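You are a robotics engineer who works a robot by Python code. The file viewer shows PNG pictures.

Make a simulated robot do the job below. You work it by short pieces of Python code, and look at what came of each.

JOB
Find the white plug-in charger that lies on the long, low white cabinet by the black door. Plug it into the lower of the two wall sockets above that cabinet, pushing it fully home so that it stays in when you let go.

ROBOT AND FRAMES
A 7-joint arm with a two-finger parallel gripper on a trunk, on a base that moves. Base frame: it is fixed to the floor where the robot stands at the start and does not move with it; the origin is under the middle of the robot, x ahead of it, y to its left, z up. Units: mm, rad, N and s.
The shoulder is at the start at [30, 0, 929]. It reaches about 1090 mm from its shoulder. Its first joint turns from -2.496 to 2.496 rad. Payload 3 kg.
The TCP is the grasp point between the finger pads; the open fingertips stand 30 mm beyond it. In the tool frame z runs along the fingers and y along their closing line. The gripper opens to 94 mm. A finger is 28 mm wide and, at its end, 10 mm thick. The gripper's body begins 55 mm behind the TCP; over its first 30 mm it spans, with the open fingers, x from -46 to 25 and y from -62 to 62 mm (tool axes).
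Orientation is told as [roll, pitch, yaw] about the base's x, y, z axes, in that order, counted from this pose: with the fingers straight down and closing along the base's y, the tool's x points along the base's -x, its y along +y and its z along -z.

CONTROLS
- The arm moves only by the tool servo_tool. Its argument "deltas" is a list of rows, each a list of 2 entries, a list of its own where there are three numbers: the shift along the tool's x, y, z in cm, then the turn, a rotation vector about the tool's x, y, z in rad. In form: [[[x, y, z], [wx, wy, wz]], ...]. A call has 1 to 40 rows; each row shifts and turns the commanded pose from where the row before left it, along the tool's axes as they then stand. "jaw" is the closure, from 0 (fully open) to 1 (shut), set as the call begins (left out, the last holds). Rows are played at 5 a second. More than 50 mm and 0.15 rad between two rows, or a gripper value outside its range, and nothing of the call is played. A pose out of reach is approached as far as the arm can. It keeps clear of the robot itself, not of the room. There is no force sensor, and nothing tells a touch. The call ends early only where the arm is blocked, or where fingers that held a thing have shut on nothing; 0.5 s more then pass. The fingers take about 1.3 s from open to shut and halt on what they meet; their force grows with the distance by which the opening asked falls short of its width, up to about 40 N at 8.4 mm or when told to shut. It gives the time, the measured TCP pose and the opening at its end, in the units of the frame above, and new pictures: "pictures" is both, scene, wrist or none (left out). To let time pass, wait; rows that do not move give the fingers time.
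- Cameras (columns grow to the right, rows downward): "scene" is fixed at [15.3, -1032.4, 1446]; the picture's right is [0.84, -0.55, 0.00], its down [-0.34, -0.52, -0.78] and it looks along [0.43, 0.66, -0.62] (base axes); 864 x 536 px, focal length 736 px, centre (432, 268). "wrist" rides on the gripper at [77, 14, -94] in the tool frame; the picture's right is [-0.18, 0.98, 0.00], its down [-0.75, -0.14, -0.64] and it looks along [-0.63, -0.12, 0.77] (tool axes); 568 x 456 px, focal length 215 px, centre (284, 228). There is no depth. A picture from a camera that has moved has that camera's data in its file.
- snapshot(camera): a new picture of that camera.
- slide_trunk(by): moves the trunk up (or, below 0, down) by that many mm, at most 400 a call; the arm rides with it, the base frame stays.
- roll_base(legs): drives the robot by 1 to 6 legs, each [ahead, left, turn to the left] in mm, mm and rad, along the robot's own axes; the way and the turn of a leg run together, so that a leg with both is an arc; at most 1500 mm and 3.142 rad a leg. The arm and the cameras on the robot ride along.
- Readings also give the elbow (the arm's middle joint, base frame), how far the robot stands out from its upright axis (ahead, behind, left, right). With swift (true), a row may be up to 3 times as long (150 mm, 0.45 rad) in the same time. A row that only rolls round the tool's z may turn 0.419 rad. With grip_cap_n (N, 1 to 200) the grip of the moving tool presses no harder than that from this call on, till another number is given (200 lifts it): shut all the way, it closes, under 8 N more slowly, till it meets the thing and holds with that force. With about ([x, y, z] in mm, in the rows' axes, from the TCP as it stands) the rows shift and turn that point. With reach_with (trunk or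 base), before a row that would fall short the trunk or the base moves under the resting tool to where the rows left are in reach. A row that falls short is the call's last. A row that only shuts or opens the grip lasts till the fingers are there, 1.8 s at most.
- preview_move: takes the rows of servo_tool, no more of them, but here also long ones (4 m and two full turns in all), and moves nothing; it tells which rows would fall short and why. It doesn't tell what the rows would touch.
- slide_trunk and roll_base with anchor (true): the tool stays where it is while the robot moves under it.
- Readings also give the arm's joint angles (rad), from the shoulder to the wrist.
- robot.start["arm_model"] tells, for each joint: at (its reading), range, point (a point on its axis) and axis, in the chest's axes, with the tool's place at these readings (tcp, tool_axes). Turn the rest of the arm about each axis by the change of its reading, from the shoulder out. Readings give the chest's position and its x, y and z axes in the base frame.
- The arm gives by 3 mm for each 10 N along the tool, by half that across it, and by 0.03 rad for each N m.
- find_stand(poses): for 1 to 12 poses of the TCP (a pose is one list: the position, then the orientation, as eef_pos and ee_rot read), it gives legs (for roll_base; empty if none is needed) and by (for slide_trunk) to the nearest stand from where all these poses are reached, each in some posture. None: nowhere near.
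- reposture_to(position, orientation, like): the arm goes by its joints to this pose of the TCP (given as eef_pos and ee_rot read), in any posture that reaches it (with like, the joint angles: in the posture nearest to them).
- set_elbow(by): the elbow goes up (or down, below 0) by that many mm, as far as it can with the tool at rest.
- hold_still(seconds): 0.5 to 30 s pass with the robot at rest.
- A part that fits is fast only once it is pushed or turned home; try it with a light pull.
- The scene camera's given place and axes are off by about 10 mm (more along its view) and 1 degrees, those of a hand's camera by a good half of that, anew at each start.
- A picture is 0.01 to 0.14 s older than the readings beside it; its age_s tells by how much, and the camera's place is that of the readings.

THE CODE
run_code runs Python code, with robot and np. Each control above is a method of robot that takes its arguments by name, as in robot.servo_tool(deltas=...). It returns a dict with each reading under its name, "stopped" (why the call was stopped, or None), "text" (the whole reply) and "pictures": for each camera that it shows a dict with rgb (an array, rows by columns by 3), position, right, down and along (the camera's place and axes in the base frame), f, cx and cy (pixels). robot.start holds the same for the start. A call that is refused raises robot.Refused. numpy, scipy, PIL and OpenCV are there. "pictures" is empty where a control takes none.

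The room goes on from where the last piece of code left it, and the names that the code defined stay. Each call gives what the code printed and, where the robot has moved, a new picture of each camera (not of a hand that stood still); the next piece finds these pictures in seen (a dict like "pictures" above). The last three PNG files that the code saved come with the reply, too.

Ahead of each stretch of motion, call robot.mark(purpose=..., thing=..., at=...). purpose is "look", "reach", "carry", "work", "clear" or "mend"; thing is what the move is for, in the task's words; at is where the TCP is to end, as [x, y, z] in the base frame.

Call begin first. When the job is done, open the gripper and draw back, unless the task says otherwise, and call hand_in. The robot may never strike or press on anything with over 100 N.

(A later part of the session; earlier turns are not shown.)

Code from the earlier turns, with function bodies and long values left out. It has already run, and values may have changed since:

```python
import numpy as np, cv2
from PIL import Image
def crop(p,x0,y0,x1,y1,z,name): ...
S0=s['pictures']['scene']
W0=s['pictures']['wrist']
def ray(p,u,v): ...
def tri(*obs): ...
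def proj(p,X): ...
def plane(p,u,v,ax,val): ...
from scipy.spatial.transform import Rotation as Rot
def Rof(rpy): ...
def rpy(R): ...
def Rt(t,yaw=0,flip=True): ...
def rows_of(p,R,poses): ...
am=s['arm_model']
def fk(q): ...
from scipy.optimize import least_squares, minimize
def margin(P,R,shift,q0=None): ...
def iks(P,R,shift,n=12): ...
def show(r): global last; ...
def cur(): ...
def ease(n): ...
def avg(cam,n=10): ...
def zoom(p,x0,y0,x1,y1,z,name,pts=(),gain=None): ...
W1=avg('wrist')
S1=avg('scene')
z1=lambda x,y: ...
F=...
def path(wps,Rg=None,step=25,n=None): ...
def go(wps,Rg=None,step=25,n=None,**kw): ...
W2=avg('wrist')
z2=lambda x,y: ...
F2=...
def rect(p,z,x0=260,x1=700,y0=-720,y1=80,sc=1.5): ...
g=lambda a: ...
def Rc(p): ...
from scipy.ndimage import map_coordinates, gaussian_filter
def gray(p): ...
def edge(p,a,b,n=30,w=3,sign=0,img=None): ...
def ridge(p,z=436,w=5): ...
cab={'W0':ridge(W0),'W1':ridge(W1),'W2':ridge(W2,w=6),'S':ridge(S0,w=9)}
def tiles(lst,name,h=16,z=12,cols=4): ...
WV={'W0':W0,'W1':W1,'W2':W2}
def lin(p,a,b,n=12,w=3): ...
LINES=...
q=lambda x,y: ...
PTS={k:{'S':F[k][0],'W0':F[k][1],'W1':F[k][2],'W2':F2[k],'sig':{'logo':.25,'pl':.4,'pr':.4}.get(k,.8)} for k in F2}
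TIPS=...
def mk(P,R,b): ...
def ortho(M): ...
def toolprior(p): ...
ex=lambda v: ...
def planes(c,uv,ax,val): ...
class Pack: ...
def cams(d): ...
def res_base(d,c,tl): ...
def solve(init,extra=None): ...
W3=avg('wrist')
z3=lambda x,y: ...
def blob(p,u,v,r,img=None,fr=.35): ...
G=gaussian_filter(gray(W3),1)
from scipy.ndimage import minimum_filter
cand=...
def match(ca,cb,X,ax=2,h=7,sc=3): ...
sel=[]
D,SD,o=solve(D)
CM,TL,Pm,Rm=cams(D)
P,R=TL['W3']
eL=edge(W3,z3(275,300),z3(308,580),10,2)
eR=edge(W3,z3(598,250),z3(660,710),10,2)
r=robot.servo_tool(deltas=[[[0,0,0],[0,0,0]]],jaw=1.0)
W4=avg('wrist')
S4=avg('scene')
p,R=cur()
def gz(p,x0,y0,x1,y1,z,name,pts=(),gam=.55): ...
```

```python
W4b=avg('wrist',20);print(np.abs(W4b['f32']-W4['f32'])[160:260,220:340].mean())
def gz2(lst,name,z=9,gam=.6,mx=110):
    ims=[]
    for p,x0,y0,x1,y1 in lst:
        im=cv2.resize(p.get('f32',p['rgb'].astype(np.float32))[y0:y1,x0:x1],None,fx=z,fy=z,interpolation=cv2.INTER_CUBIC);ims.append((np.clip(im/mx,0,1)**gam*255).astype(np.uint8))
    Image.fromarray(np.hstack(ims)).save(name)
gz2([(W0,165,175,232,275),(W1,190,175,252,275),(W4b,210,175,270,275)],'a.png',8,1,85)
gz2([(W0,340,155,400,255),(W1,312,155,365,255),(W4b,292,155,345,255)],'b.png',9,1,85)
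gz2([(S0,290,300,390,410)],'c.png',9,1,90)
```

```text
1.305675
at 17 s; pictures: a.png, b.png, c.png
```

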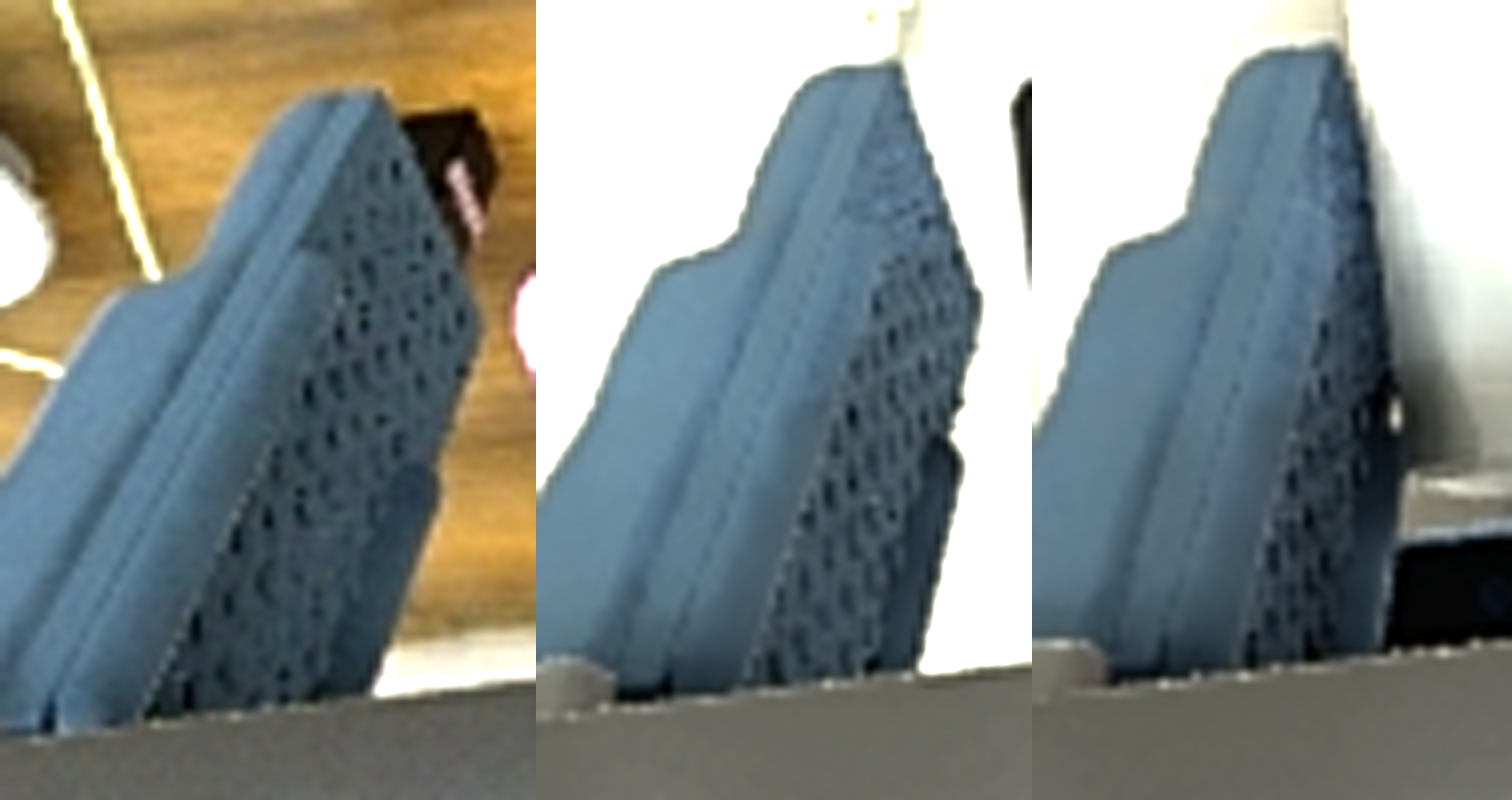

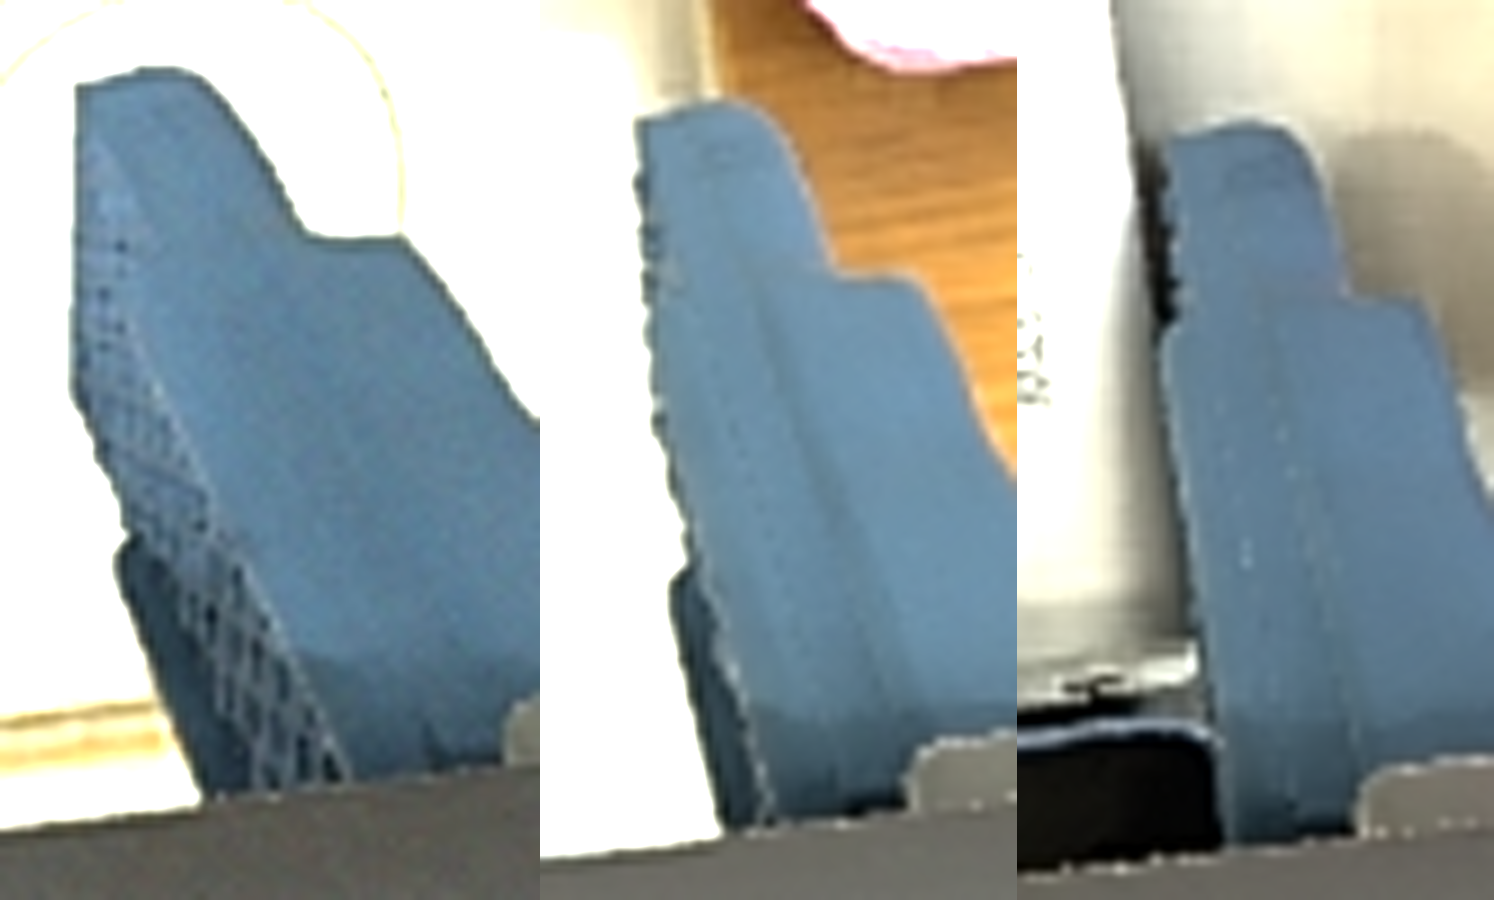

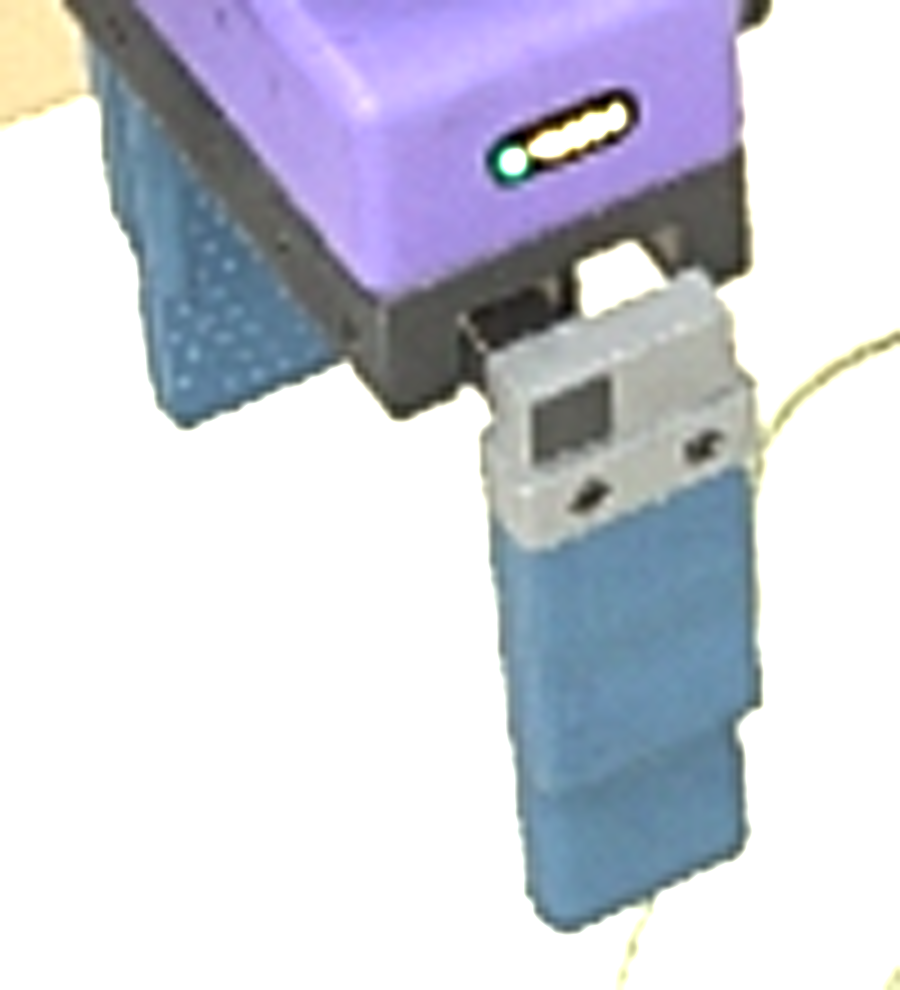

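```python
ct=mk(Pm,Rm,W4)
def trishift(obs):
    return tri(*[(mk(Pm-np.array([0,dy,0]),Rm,W4),*uv) for dy,uv in obs])
lowr=trishift([(47,(340+122/9,155+542/9)),(30,(312+(678-540)/9,155+570/9)),(-47+3,(165+430/8,175+463/8)),(-30+3,(190+(950-536)/8,175+438/8))]);print('lower rib end',lowr)
upr=trishift([(20.5,(308.6,191.5)),(-47+3,(165+328/8,175+250/8)),(-30+3,(190+(872-536)/8,175+222/8))]);print('upper rib end',upr)
P,R=TL['W3']
print(P+R@lowr[0],P+R@upr[0])
print('rear edge',planes(CM['W3'],[z3(380,799),z3(640,768)],2,455)[0],'front edge',planes(CM['W3'],[z3(320,236),z3(540,194)],2,455)[0])
p,R=cur();Rg=Rt(45,-0.011)
for sh in ([0,0,0],[0,100,0],[0,185,0],[0,260,0],[-60,185,0]):
  for extra in (0.1,0.3):
    wp=[[494,-455,500],[494,-455,540]]+[np.array(a)-sh for a in ([520,-270,620],[540,-270,650],[570,-270,650],[615,-270,650])]
    poses=[(a,Rg) for a in wp]+[(wp[-1],Rg@ex([0,0,extra]))]
    print(sh,extra,robot.preview_move(deltas=rows_of(p,R,poses))['text'][:140])
```

```text
lower rib end (array([-10.553,  -1.602,   5.565]), [0.3, 0.3, 0.3, 0.4])
upper rib end (array([10.948, -1.739,  6.508]), [0.2, 0.3, 0.0])
[ 491.497 -454.471  452.821] [ 507.336 -454.693  467.391]
rear edge [[ 487.434 -442.083  455.   ]
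 [ 486.506 -470.648  455.   ]] front edge [[ 552.854 -443.613  455.   ]
 [ 552.458 -469.265  455.   ]]
[0, 0, 0] 0.1 would fall short: row 3, 4, 5, 6, 7 (row 3: joint 3, 7 at its end (1 is at the shoulder); short by 140.0 mm and 0.0 rad; another posture of 
[0, 0, 0] 0.3 would fall short: row 3, 4, 5, 6, 7 (row 3: joint 3, 7 at its end (1 is at the shoulder); short by 140.0 mm and 0.0 rad; another posture of 
[0, 100, 0] 0.1 would fall short: row 3, 4, 5, 6, 7 (row 3: joint 3, 7 at its end (1 is at the shoulder); short by 76.0 mm and 0.0 rad; another posture of t
[0, 100, 0] 0.3 would fall short: row 3, 4, 5, 6, 7 (row 3: joint 3, 7 at its end (1 is at the shoulder); short by 76.0 mm and 0.0 rad; another posture of t
[0, 185, 0] 0.1 would fall short: row 3, 4, 5, 6, 7 (row 3: joint 3, 7 at its end (1 is at the shoulder); short by 50.0 mm and 0.0 rad; another posture of t
[0, 185, 0] 0.3 would fall short: row 3, 4, 5, 6, 7 (row 3: joint 3, 7 at its end (1 is at the shoulder); short by 50.0 mm and 0.0 rad; another posture of t
[0, 260, 0] 0.1 would fall short: row 3, 4, 5, 6, 7 (row 3: joint 2, 3, 7 at its end (1 is at the shoulder); short by 66.0 mm and 0.0 rad; another posture o
[0, 260, 0] 0.3 would fall short: row 3, 4, 5, 6, 7 (row 3: joint 2, 3, 7 at its end (1 is at the shoulder); short by 66.0 mm and 0.0 rad; another posture o
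[-60, 185, 0] 0.1 would fall short: row 3, 4, 5 (row 3: joint 3, 7 at its end (1 is at the shoulder); short by 47.0 mm and 0.0 rad; another posture of the arm
[-60, 185, 0] 0.3 would fall short: row 3, 4, 5 (row 3: joint 3, 7 at its end (1 is at the shoulder); short by 47.0 mm and 0.0 rad; another posture of the arm
at 17 s; pictures: scene, wrist
```

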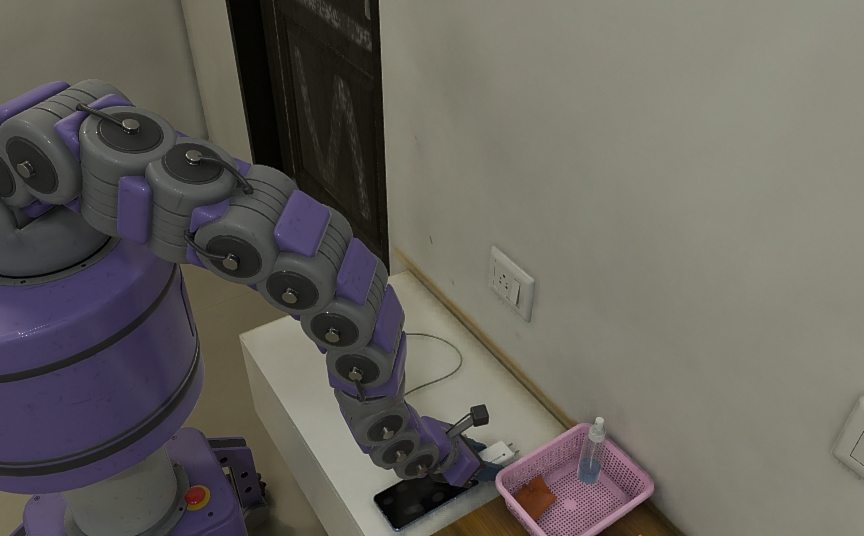

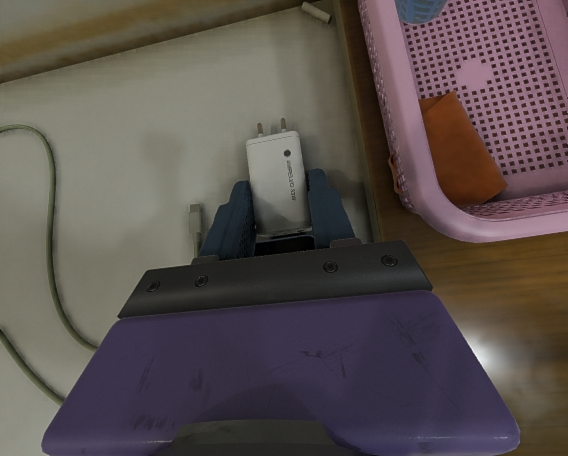

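```python
Rz_=lambda a:np.array([[np.cos(a),-np.sin(a),0],[np.sin(a),np.cos(a),0],[0,0,1]])
Ry_=lambda a:np.array([[np.cos(a),0,np.sin(a)],[0,1,0],[-np.sin(a),0,np.cos(a)]])
Rx_=lambda a:np.array([[1,0,0],[0,np.cos(a),-np.sin(a)],[0,np.sin(a),np.cos(a)]])
def fk2(q,L,sg):
    p=np.array(am['point'][0],float);R=Rz_(-q[0]);pts=[];axs=[];allp=[]
    def grp(p,R,l0,l,n,f,a,ax):
        ps=[]
        for i in range(n):
            p=p+R[:,2]*(l0 if i==0 else l);ps.append(p);R=R@f(a)
        pts.append(np.mean(ps,0));allp.extend(ps);return p,R
    p,R=grp(p,R,L[0],L[1],3,Ry_,q[1],1);p,R=grp(p,R,L[2],L[3],2,Rx_,sg*q[2],0);p,R=grp(p,R,L[4],L[5],4,Ry_,q[3],1)
    R=R@Rz_(q[4]);p,R=grp(p,R,L[6],L[7],3,Ry_,q[5],1);R=R@Rz_(q[6]);return p+R[:,2]*L[8],R,pts,allp
data=[(am['at'],np.array(am['tcp']))]
ch=np.array([-9.7,-171.6,1009.1])
for q_,P_ in (([0.915,0.161,0.056,0.564,-0.253,0.138,-0.735],[250.3,-482.4,870.8]),([0.661,0.497,0.386,0.471,-1.157,-0.269,2.763],[405,-460.5,591.5]),([0.904,0.581,-0.07,0.38,-0.665,-0.29,3.007],[477,-456.5,511.8]),([0.998,0.641,-0.136,0.312,-0.639,-0.25,3.023],[495,-456.2,464.2])): data.append((q_,np.array(P_)-ch))
def rs(L): 
    r=[fk2(q_,L,1)[0]-P_ for q_,P_ in data];pts=fk2(am['at'],L,1)[2]
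    return np.concatenate(r+[pts[i]-am['point'][j] for i,j in enumerate((1,2,3,5))]+[(L-80)*.003])
o_=least_squares(rs,np.full(9,80.));L=o_.x;print(L,np.abs(o_.fun).max());print(fk2(am['at'],L,1)[1],fk2(data[-1][0],L,1)[1])
def null(P,R,sh):
    out=[];tg=np.array(P)-ch-sh
    for q3 in (-.6,-.4,-.2,0,.2,.4,.6):
        def f(x):
            p,Q,_,_=fk2(np.r_[x[:2],q3,x[2:]],L,1);return np.r_[(p-tg)/500,Rot.from_matrix(Q.T@R).as_rotvec()]
        o=least_squares(f,[.7-.6*q3,.5,.4,-1,-.25,2.7]);out.append(np.r_[o.x[:2],q3,o.x[2:]])
    return np.array(out)
np.set_printoptions(precision=2,linewidth=150)
for P_ in ([486,-455,464],[486,-455,520],[520,-455,560],[520,-455,640]): print(P_,'j7',null(P_,Rg,np.zeros(3))[:,6],'j2',null(P_,Rg,np.zeros(3))[:,1])
for sh in ([0,0,0],[0,185,0],[0,260,0],[-60,185,0],[-120,185,0],[-120,260,0]):
    for P_ in ([540,-272,660],[615,-272,650]):
        n_=null(P_,Rg,np.array(sh));print(sh,P_,'j7',n_[:,6],'j6',n_[:,5])
```

```text
[ 73.23   94.158  11.972 140.547   8.272  77.093  69.213 145.993  93.371] 89.2506654496068
[[-1.    -0.    -0.   ]
 [-0.     1.    -0.001]
 [ 0.    -0.001 -1.   ]] [[ 0.7   -0.017  0.714]
 [-0.012 -1.    -0.012]
 [ 0.714 -0.    -0.7  ]]
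[486, -455, 464] j7 [4.59 2.71 2.96 3.07 3.2  3.42 4.01] j2 [0.81 0.71 0.64 0.63 0.63 0.66 0.82]
[486, -455, 520] j7 [1.95 2.95 3.01 3.04 3.09 3.21 3.49] j2 [0.77 0.59 0.57 0.56 0.57 0.58 0.62]
[520, -455, 560] j7 [2.9  3.11 3.12 3.1  3.12 3.22 3.46] j2 [0.61 0.54 0.53 0.53 0.53 0.54 0.56]
[520, -455, 640] j7 [3.49 3.37 3.23 3.11 3.03 3.01 3.12] j2 [0.43 0.44 0.44 0.45 0.45 0.45 0.45]
[0, 0, 0] [540, -272, 660] j7 [3.82 3.57 3.32 3.06 2.82 2.59 2.4 ] j6 [-0.35 -0.36 -0.35 -0.34 -0.32 -0.29 -0.26]
[0, 0, 0] [615, -272, 650] j7 [3.52 3.43 3.29 3.13 2.99 2.89 2.88] j6 [-0.24 -0.26 -0.27 -0.27 -0.26 -0.23 -0.2 ]
[0, 185, 0] [540, -272, 660] j7 [3.57 3.44 3.3  3.17 3.09 3.07 3.18] j6 [-0.26 -0.28 -0.27 -0.25 -0.23 -0.2  -0.17]
[0, 185, 0] [615, -272, 650] j7 [3.4  3.45 3.4  3.36 3.37 3.48 3.76] j6 [-0.11 -0.18 -0.2  -0.2  -0.19 -0.19 -0.2 ]
[0, 260, 0] [540, -272, 660] j7 [3.61 3.52 3.43 3.37 3.37 3.46 3.68] j6 [-0.17 -0.22 -0.23 -0.22 -0.21 -0.2  -0.2 ]
[0, 260, 0] [615, -272, 650] j7 [5.02 3.7  3.63 3.63 3.69 3.86 4.14] j6 [-0.04 -0.12 -0.16 -0.18 -0.19 -0.2  -0.25]
[-60, 185, 0] [540, -272, 660] j7 [3.5  3.47 3.39 3.32 3.3  3.38 3.62] j6 [-0.16 -0.2  -0.22 -0.21 -0.2  -0.18 -0.18]
[-60, 185, 0] [615, -272, 650] j7 [3.33 3.55 3.56 3.59 3.69 3.9  4.27] j6 [ 0.03 -0.09 -0.14 -0.16 -0.17 -0.18 -0.23]
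[-120, 185, 0] [540, -272, 660] j7 [3.42 3.54 3.53 3.52 3.59 3.77 4.12] j6 [-0.02 -0.12 -0.16 -0.17 -0.17 -0.17 -0.21]
[-120, 185, 0] [615, -272, 650] j7 [2.9  5.25 4.04 4.02 4.16 4.41 4.86] j6 [ 0.17 -0.03 -0.08 -0.12 -0.15 -0.19 -0.28]
[-120, 260, 0] [540, -272, 660] j7 [5.83 4.14 3.88 3.86 3.95 4.13 4.43] j6 [-0.11 -0.08 -0.13 -0.16 -0.17 -0.21 -0.28]
[-120, 260, 0] [615, -272, 650] j7 [5.42 5.59 4.81 4.5  4.52 4.71 5.39] j6 [-0.32 -0.13 -0.1  -0.13 -0.18 -0.24 -0.3 ]
at 17 s; pictures: none, as the robot has not moved
```

```python
p,R=cur()
for xb in (480,465,450,430):
  for extra in (0.05,0.15,0.25):
    wp=[[485,-455,464],[482,-454,505],[xb,-410,580],[xb+10,-320,650],[520,-274,665],[570,-272,652],[618,-272,652]]
    rows=path(wp,Rg,n=36)+[[[0,0,0],[0,0,extra]]]
    print(xb,extra,robot.preview_move(deltas=rows)['text'][:200])
```

```text
480 0.05 every row is in reach
480 0.15 would fall short: row 37 (row 37: joint 7 at its end (1 is at the shoulder); short by 0.0 mm and 0.052 rad; another posture of the arm reaches the last pose; with reach_with the robot looks for a plac
480 0.25 would fall short: row 37 (row 37: joint 7 at its end (1 is at the shoulder); short by 1.0 mm and 0.14 rad; another posture of the arm reaches the last pose; with reach_with the robot looks for a place
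465 0.05 every row is in reach
465 0.15 would fall short: row 37 (row 37: joint 7 at its end (1 is at the shoulder); short by 1.0 mm and 0.052 rad; another posture of the arm reaches the last pose; with reach_with the robot looks for a plac
465 0.25 would fall short: row 37 (row 37: joint 7 at its end (1 is at the shoulder); short by 0.0 mm and 0.157 rad; another posture of the arm reaches the last pose; with reach_with the robot looks for a plac
450 0.05 every row is in reach
450 0.15 would fall short: row 37 (row 37: joint 7 at its end (1 is at the shoulder); short by 0.0 mm and 0.052 rad; another posture of the arm reaches the last pose; with reach_with the robot looks for a plac
450 0.25 would fall short: row 37 (row 37: joint 7 at its end (1 is at the shoulder); short by 1.0 mm and 0.157 rad; another posture of the arm reaches the last pose; with reach_with the robot looks for a plac
430 0.05 every row is in reach
430 0.15 would fall short: row 37 (row 37: joint 7 at its end (1 is at the shoulder); short by 1.0 mm and 0.052 rad; another posture of the arm reaches the last pose; with reach_with the robot looks for a plac
430 0.25 would fall short: row 37 (row 37: joint 7 at its end (1 is at the shoulder); short by 1.0 mm and 0.157 rad; another posture of the arm reaches the last pose; with reach_with the robot looks for a plac
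at 17 s; pictures: scene, wrist
```

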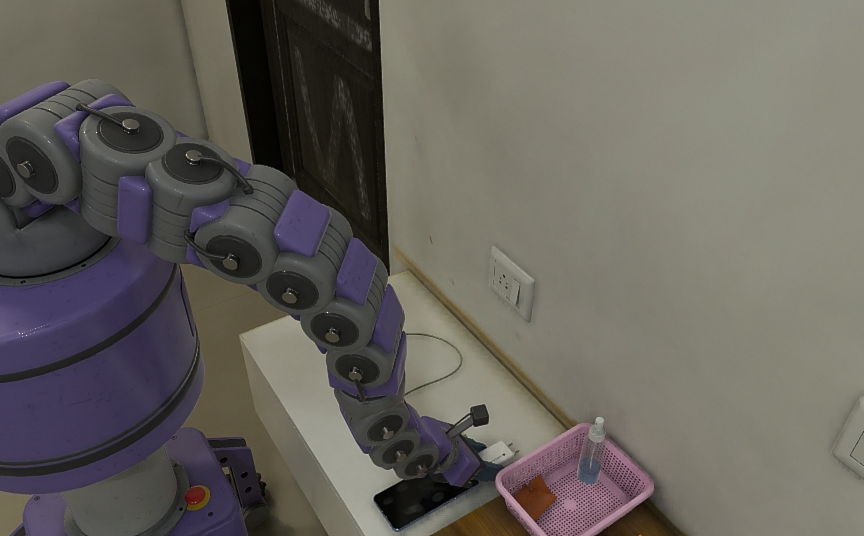

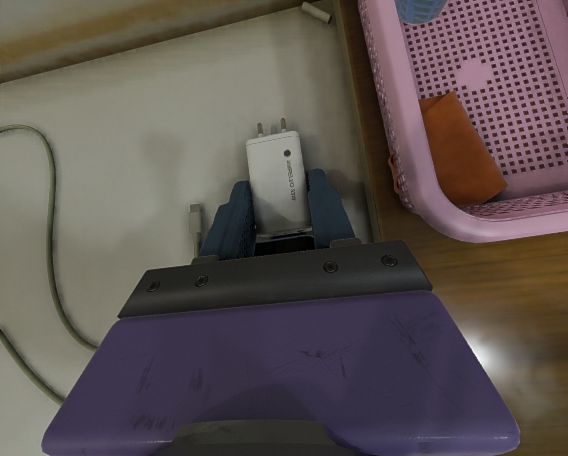

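```python
def rel(dv,n=2,rv=(0,0,0),pre=0,post=0,**kw):
    p,R=cur();rows=[[[0,0,0],[0,0,0]]]*pre+rows_of(p,R,[(p+np.array(dv)*a,ex(np.array(rv)*a)@R) for a in ease(n)])+[[[0,0,0],[0,0,0]]]*post
    pv=robot.preview_move(deltas=rows)
    if 'every row' not in pv['text']: print('NOT MOVED',pv['text']);return
    r=robot.servo_tool(deltas=rows,**kw);show(r);return r
robot.mark(purpose='mend',thing='white plug-in charger',at=[486,-456,462])
r=rel([-9,0.1,-1.5],n=2,pre=2,jaw=0.47)
if r and r['stopped'] is None:
    W5=avg('wrist');S5=avg('scene')
    r=robot.servo_tool(deltas=[[[0,0,0],[0,0,0]]],jaw=1.0);show(r)
    W6=avg('wrist');S6=avg('scene')
    zoom(W5,200,100,360,270,6,'a.png');zoom(W6,200,100,360,270,6,'b.png');gz(S6,455,425,530,495,12,'c.png')
```

```text
{'stopped': None, 't': 18.9, 'eef_pos': [484.6, -457.0, 462.9], 'ee_rot': [-0.004, 0.785, 3.123], 'opening': 50.4, 'joint angles': [1.002, 0.641, -0.127, 0.319, -0.644, -0.257, 3.004], 'robot x, y, heading': [-13.9, -170.4, -0.008], 'trunk travel left (down, up)': [-21.0, 369.0]}
{'stopped': None, 't': 19.7, 'eef_pos': [485.6, -455.1, 462.3], 'ee_rot': [0.004, 0.792, 3.125], 'opening': 37.5, 'joint angles': [1.0, 0.641, -0.126, 0.319, -0.641, -0.258, 2.997], 'robot x, y, heading': [-13.9, -170.4, -0.008], 'trunk travel left (down, up)': [-21.0, 369.0]}
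at 20 s; pictures: scene, wrist, a.png, b.png, c.png
```

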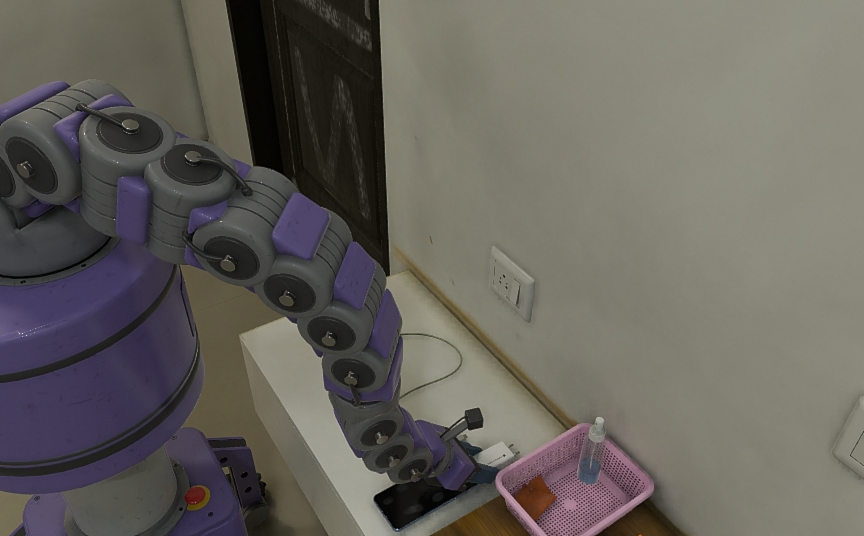

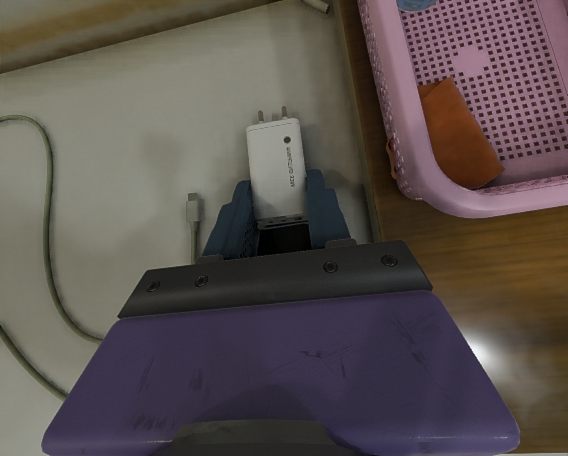

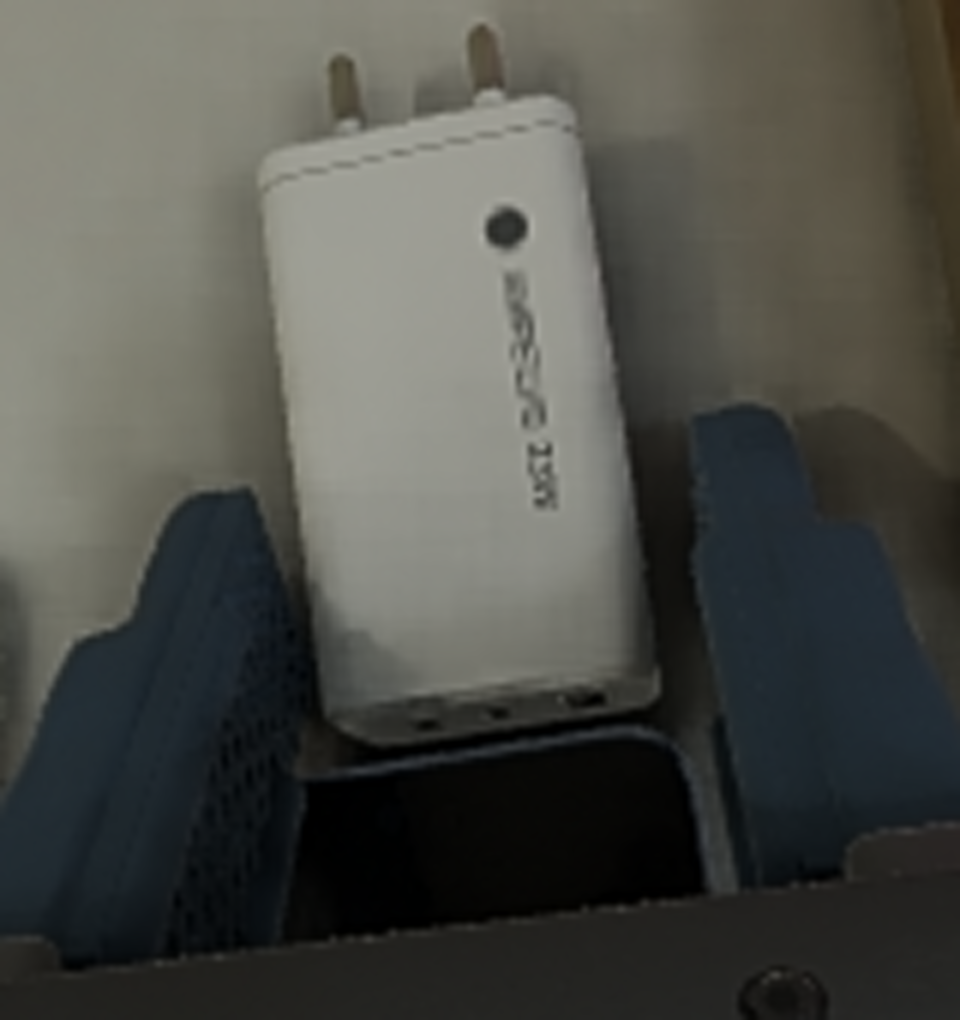

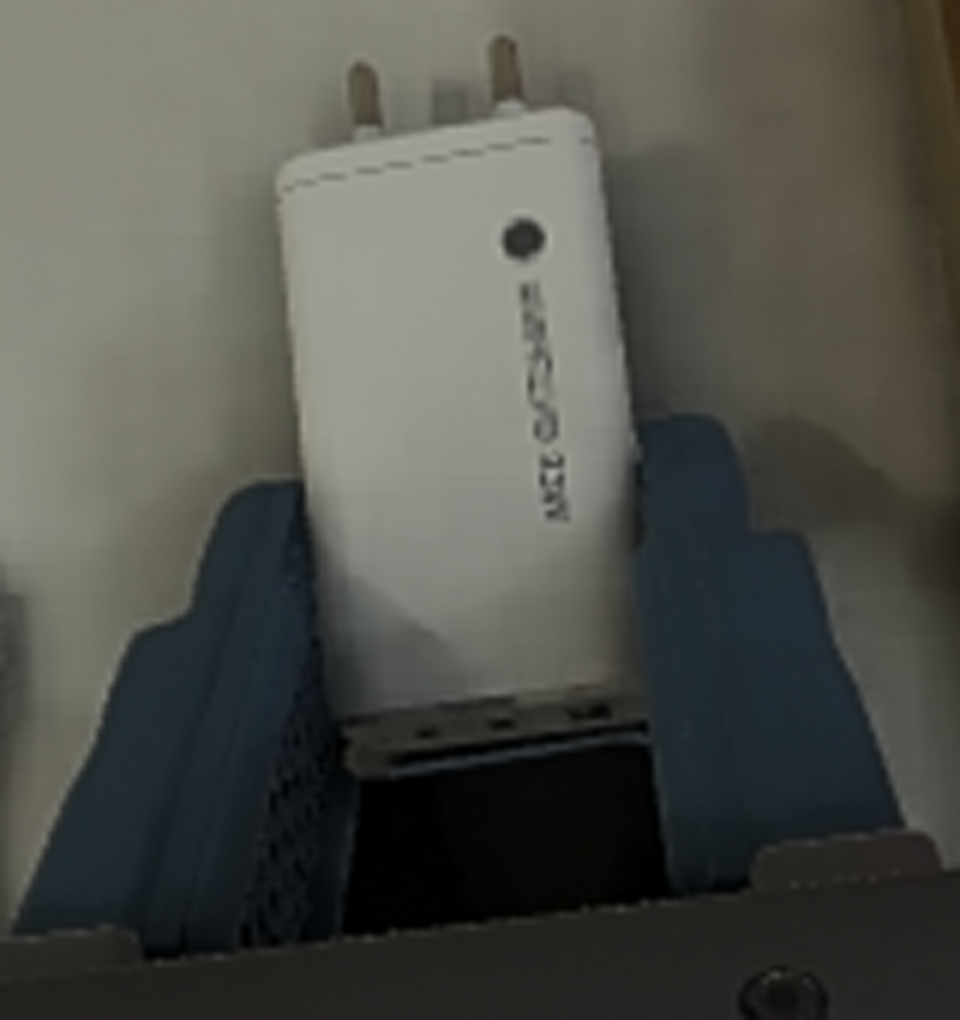

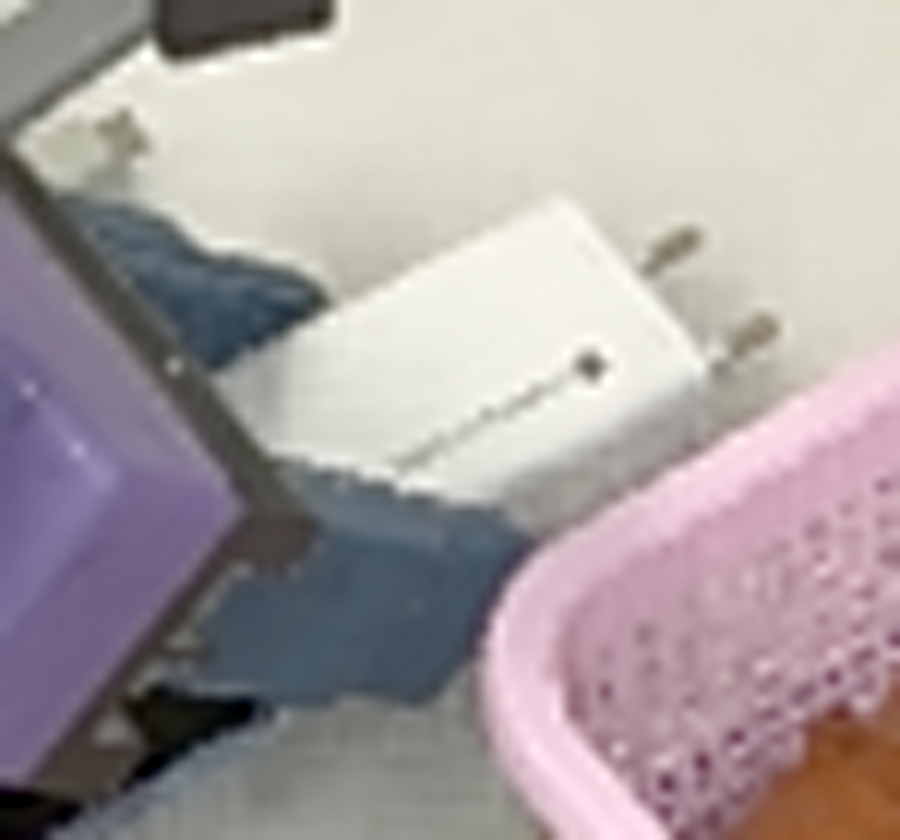

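```python
robot.mark(purpose='carry',thing='white plug-in charger',at=[582,-273,651])
print(toolprior(W6)[0],rpy(toolprior(W6)[1]))
Rg=Rt(45.2,-0.011)
r=go([[483,-454,505],[470,-410,580],[480,-325,645],[533,-273,655]],Rg,n=18)
W7=avg('wrist');S7=avg('scene');print(toolprior(W7)[0],rpy(toolprior(W7)[1]))
zoom(W7,170,0,390,170,6,'a.png');gz(S7,430,240,545,345,9,'c.png')
```

```text
[ 485.68 -455.83  462.87] [0.   0.79 3.13]
{'stopped': None, 't': 23.8, 'eef_pos': [534.7, -273.8, 656.0], 'ee_rot': [0.002, 0.783, 3.131], 'opening': 37.5, 'joint angles': [0.126, 0.426, 0.393, 0.536, -0.497, -0.312, 2.63], 'robot x, y, heading': [-13.9, -170.5, -0.008], 'trunk travel left (down, up)': [-21.0, 369.0]}
[ 534.48 -273.52  655.97] [0.   0.78 3.13]
at 24 s; pictures: scene, wrist, a.png, c.png
```

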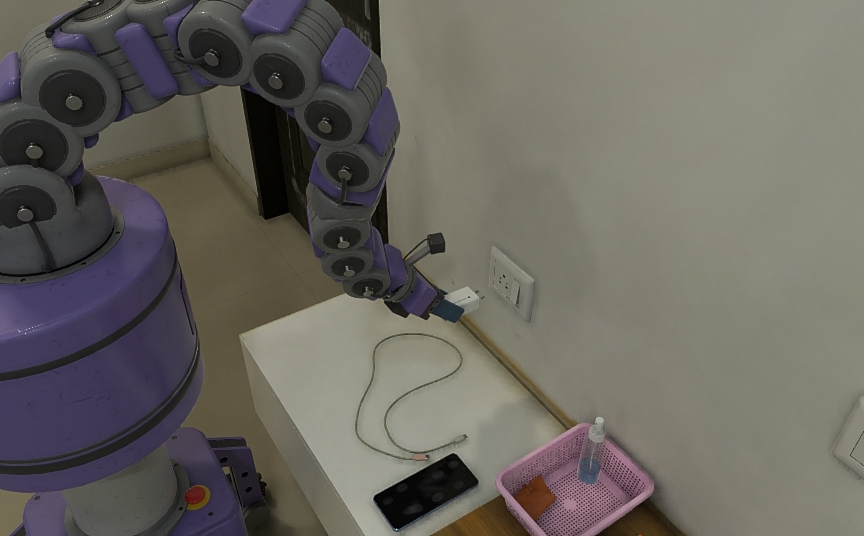

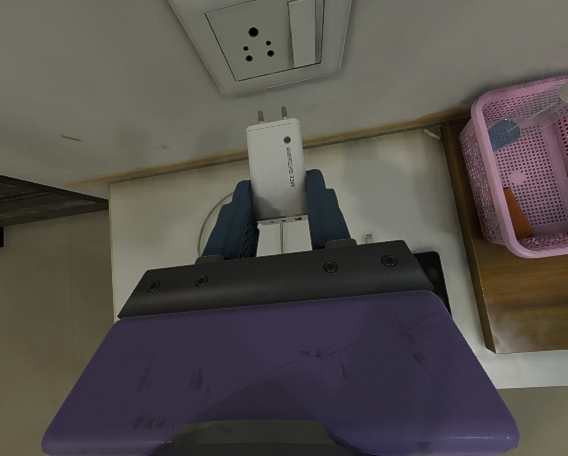

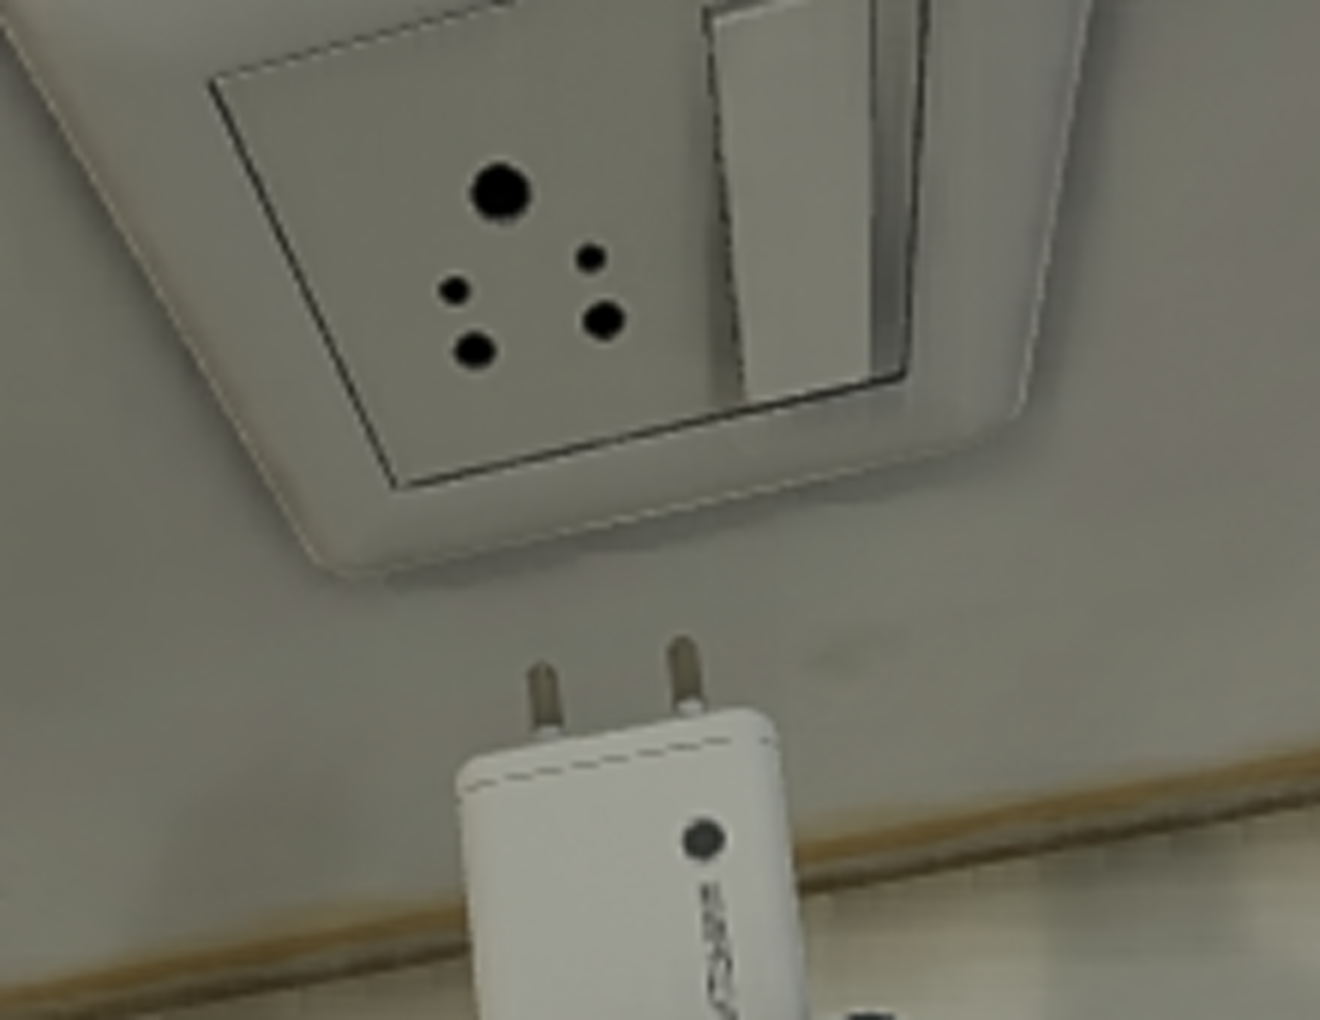

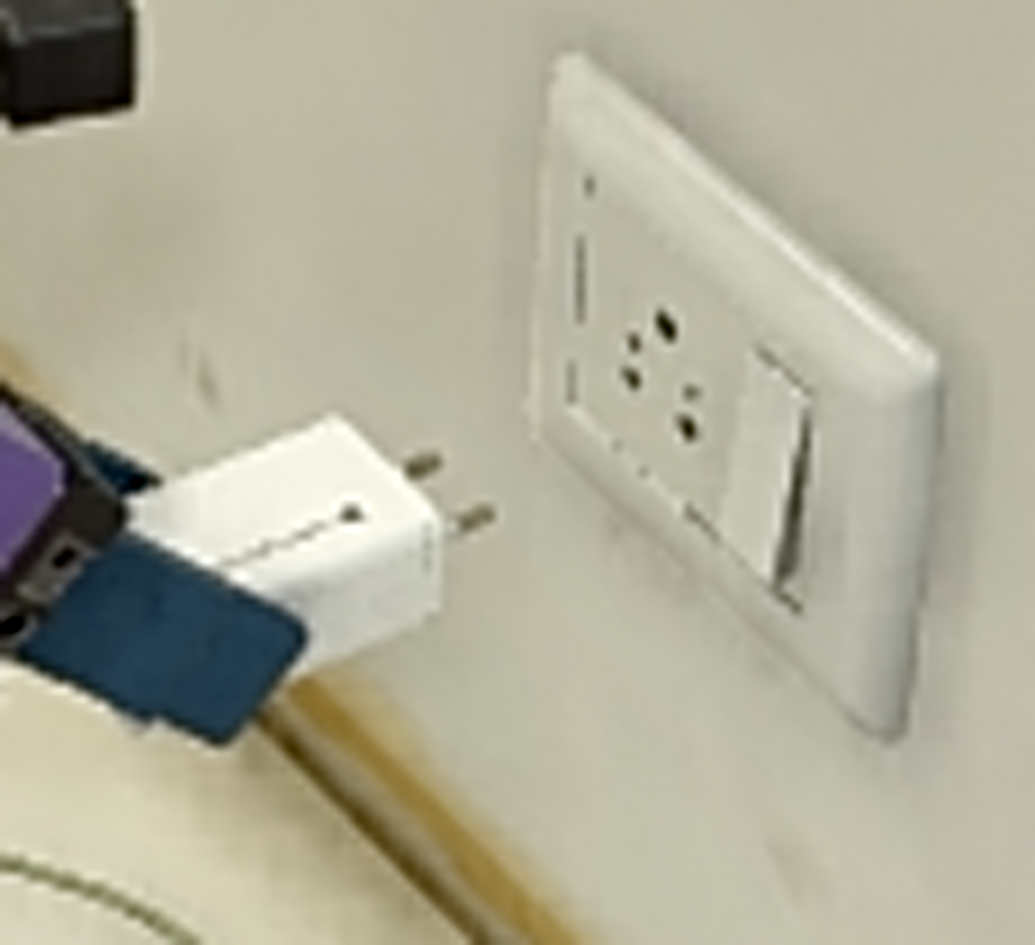

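```python
z7=lambda x,y:(170+x/6,y/6);s7=lambda x,y:(430+x/9,240+y/9);s6=lambda x,y:(455+x/12,425+y/12)
blue=lambda p:p['f32'][...,2]*.6+p['f32'][...,1]*.4
WV['W6']=W6;WV['W7']=W7;D['vW6']=np.zeros(6);D['vW7']=np.zeros(6);CM,TL,Pm,Rm=cams(D)
cab['W6']=ridge(CM['W6'],429,5);cab['W7']=ridge(CM['W7'],429,4);cab['S']=ridge(mk(CM['S']['position'],Rc(CM['S']),S7),429,4)
def addline(k,v,a,b,n=10):
    c=CM[v];al=D['yaw'][0];ax=LINES[k]['ax'];nn=np.array([[np.cos(al),np.sin(al)],[-np.sin(al),np.cos(al)]]);
    def snap(uv):
        X=planes(c,uv,2,D['zt'][0])[0][0];X[:2]-=nn[ax]*((X[:2]-[0,-280])@nn[ax]-D['l'+k][0]);return proj(c,X)
    e=edge(WV[v],snap(a),snap(b),n,2.5);LINES[k][v]=np.vstack([LINES[k][v],e]) if v in LINES[k] else e
addline('wall','W6',(4,73),(270,4));addline('wall','W7',(115,183),(240,160),6);addline('wall','W7',(312,147),(415,129),6);addline('end','W7',(110,192),(113,315),8);addline('front','W7',(505,387),(562,385),4)
for k in [k for k in PTS if k[0]=='h']:
    uv=proj(CM['W6'],D['p'+k])
    if 12<uv[1] and uv[0]<555:
        a=match(CM['W3'],CM['W6'],planes(CM['W3'],PTS[k]['W3'],2,D['p'+k][2])[0][0])
        if a[1]>.85: PTS[k]['W6']=a[0]
HO={'LL':((475,350),(632,378),5),'LR':((604,320),(687,427),5),'UL':((455,290),(634,342),4),'UR':((590,258),(691,391),4),'E':((500,191),(666,326),7)}
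for k,(a,b,rr) in HO.items():
    PTS[k]={'W7':blob(W7,*z7(*a),rr+1,fr=.15),'S':blob(S7,*s7(*b),2.0 if k!='E' else 2.6,fr=.2),'sig':.15};D['p'+k]=tri((CM['W7'],*PTS[k]['W7']),(CM['S'],*PTS[k]['S']))[0]
HAND={'ml':{'W':blob(W7,*z7(544,695),8.5,blue(W7),.3),'W6':blob(S6,*s6(678,247),3.3,blue(S6),.3),'W7':blob(S7,*s7(423,466),3.3,blue(S7),.3)},
      'mr':{'W':blob(W7,*z7(685,668),8.5,blue(W7),.3),'W6':blob(S6,*s6(755,335),3.3,blue(S6),.3),'W7':blob(S7,*s7(475,519),3.3,blue(S7),.3)},
      'lg':{'W':blob(W7,*z7(703,839),5),'W6':blob(S6,*s6(590,366),2),'W7':blob(S7,*s7(350,513),2)}}
print(HAND,blob(W6,*z3(523,238),5))
P,R=TL['W7']
for k,o in HAND.items(): D['t'+k]=R.T@(tri((CM['W7'],*o['W']),(CM['S'],*o['W7']))[0]-P)
def extra(d,c,tl):
    r=[];P,R=tl['W7']
    for k,o in HAND.items():
        for v,uv in o.items():
            if v=='W': r.append((proj(c['W7'],P+R@d['t'+k])-uv)/.3)
            else: r.append((proj(c['S'],tl[v][0]+tl[v][1]@d['t'+k])-uv)/.2)
    P,R=tl['W6'];r.append(np.array([((P+R@d['tlg'])[2]-d['plogo'][2])/.3,(R@(d['tml']-d['tmr']))[2]/.15]))
    n=np.array([np.cos(d['yaw'][0]),np.sin(d['yaw'][0]),0]);r.append(np.array([(d['p'+k]-d['pE'])@n/.15 for k in HO]))
    return r
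D,SD,o=solve(D,extra);CM,TL,Pm,Rm=cams(D)
np.set_printoptions(precision=3)
for k in D:
    if k[:2]!='ph':print(k,D[k],'+-',SD[k])
for v in ('W6','W7'):
    P,R=TL[v];print(v,P,rpy(R),{k:P+R@D['t'+k] for k in HAND})
zoom(W7,225,15,315,150,8,'a.png',pts=[PTS[k]['W7'] for k in HO]+[HAND[k]['W'] for k in HAND]);gz(S7,455,265,520,315,16,'b.png',pts=[PTS[k]['S'] for k in HO]+[HAND[k]['W7'] for k in HAND])
```

```text
{'ml': {'W': array([260.82, 116.52]), 'W6': array([510.97, 445.95]), 'W7': array([476.85, 291.87])}, 'mr': {'W': array([284.08, 112.02]), 'W6': array([517.49, 453.55]), 'W7': array([482.84, 297.69])}, 'lg': {'W': array([287.25, 140.04]), 'W6': array([504.26, 455.56]), 'W7': array([469.03, 297.17])}} [287.21 139.96]
Traceback (most recent call last):
  File "code16", line 56, in solve
    o=least_squares(f,pk.x0,loss='soft_l1',f_scale=2,x_scale='jac',max_nfev=40)
  File "code16", line 55, in f
    d=pk(x);c,tl,_,_=cams(d);return np.concatenate(res_base(d,c,tl)+(extra(d,c,tl) if extra else []))
                                                   ~~~~~~~~^^^^^^^^
  File "code16", line 44, in res_base
    i=np.array(list(o));X,sc=planes(c[v],np.array(list(o.values())),2,d['zt'][0]+1.6);off[j,i]=((X[:,:2]-C[i])*N[i]).sum(1);w[j,i]=sc/.5
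                             ~~~~~~^^^^^^^^^^^^^^^^^^^^^^^^^^^^^^^^^^^^^^^^^^^^^^^^^^
  File "code16", line 24, in planes
    uv=np.atleast_2d(uv);d=c['along']+np.outer((uv[:,0]-c['cx'])/c['f'],c['right'])+np.outer((uv[:,1]-c['cy'])/c['f'],c['down'])
                                                ~~^^^^^
IndexError: index 0 is out of bounds for axis 1 with size 0
at 24 s; pictures: none, as the robot has not moved
```

```python
print({k:len(v) for k,v in cab.items()});cab={k:v for k,v in cab.items() if len(v)}
def blob2(p,u,v,r,fr=.3):
    G=blue(p);x0,y0=int(u-r-2),int(v-r-2);n=int(2*r+6);yy,xx=np.mgrid[y0:y0+n,x0:x0+n]+.5;g_=G[y0:y0+n,x0:x0+n];dd=np.hypot(xx-u,yy-v)
    bg=np.median(g_[(dd>r-1)&(dd<r+1.5)]);mn=g_[dd<r].min();w=np.clip(bg-fr*(bg-mn)-g_,0,None)*np.clip(r+.5-dd,0,1);return np.array([(w*xx).sum(),(w*yy).sum()])/w.sum()
for k in ('ml','mr'): HAND[k].pop('W6')   # mixed with shadow there
D,SD,o=solve(D,extra);CM,TL,Pm,Rm=cams(D)
np.set_printoptions(precision=3)
for k in D:
    if k[:2]!='ph':print(k,D[k],'+-',SD[k])
for v in ('W6','W7'):
    P,R=TL[v];print(v,P,rpy(R),{k:P+R@D['t'+k] for k in HAND})
zoom(W7,225,15,315,150,8,'a.png',pts=[PTS[k]['W7'] for k in HO]+[HAND[k]['W'] for k in HAND]);gz(S7,455,265,520,315,16,'b.png',pts=[PTS[k]['S'] for k in HO]+[HAND[k]['W7'] for k in HAND])
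```

```text
{'W0': 53, 'W1': 48, 'W2': 4, 'S': 26, 'W3': 4, 'W6': 3, 'W7': 0}
rms 0.33531629192372076 554
m [ 0.666  0.196 -1.227  0.442  1.358 -1.052] +- [0.161 0.123 0.293 0.073 0.161 0.247]
s [ 0.031  0.382 -0.181 -0.159 -0.69  -0.876] +- [0.127 0.144 0.12  0.267 0.253 0.186]
vW0 [-0.024 -0.07  -0.051  0.441  0.208 -0.682] +- [0.969 0.815 0.909 0.823 0.926 0.732]
vW1 [-0.163 -0.236 -0.134 -0.045  0.515 -0.394] +- [0.605 0.571 0.553 0.638 0.757 0.499]
vW2 [ 0.764  0.673 -0.012 -0.065  0.391  0.05 ] +- [0.532 0.517 0.562 0.715 0.747 0.503]
tip [13.126  0.104 30.345] +- [0.772 0.475 0.993]
zt [425.218] +- [2.077]
yaw [-0.009] +- [0.003]
lwall [681.634] +- [1.419]
lfront [281.463] +- [1.055]
lend [362.999] +- [2.589]
ppl [ 573.17  -446.291  440.011] +- [1.532 0.62  2.667]
ppr [ 572.402 -464.666  440.964] +- [1.438 0.542 2.536]
plogo [ 538.169 -464.545  454.447] +- [0.996 0.462 1.982]
pdisc [ 571.343 -593.258  446.289] +- [1.249 0.897 2.156]
porange [ 559.329 -574.48   452.758] +- [1.222 0.851 2.187]
pusb [ 522.063 -382.958  428.798] +- [2.47  1.937 4.77 ]
vW3 [-0.263  0.343  0.017  0.504 -0.082  0.236] +- [0.527 0.502 0.58  0.682 0.676 0.493]
vW6 [-0.595 -0.154  0.016  0.019 -0.846  0.171] +- [0.534 0.516 0.594 0.721 0.76  0.523]
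vW7 [ 0.318 -0.544  0.099 -0.673 -0.025  0.198] +- [0.791 0.883 0.752 0.85  0.832 0.758]
pLL [ 672.765 -262.006  626.774] +- [1.379 0.94  2.02 ]
pLR [ 672.641 -279.925  626.758] +- [1.355 0.906 2.008]
pUL [ 672.758 -261.916  635.715] +- [1.38  0.944 2.009]
pUR [ 672.665 -279.951  635.631] +- [1.356 0.91  1.998]
pE [ 672.706 -270.979  646.336] +- [1.363 0.93  1.989]
tml [41.913 -8.983 75.514] +- [1.031 0.415 2.024]
tmr [41.855  9.05  75.499] +- [1.027 0.39  2.015]
tlg [31.167  9.535 43.525] +- [1.012 0.356 1.908]
W6 [ 485.2   -455.95   462.883] [0.002 0.79  3.125] {'ml': array([ 568.498, -448.549,  439.505]), 'mr': array([ 568.111, -466.578,  439.501]), 'lg': array([ 537.87 , -466.478,  454.41 ])}
W7 [ 534.732 -273.954  656.05 ] [0.002 0.783 3.129] {'ml': array([ 617.814, -266.16 ,  632.039]), 'mr': array([ 617.511, -284.191,  632.034]), 'lg': array([ 587.384, -284.235,  647.173])}
at 24 s; pictures: a.png, b.png
```

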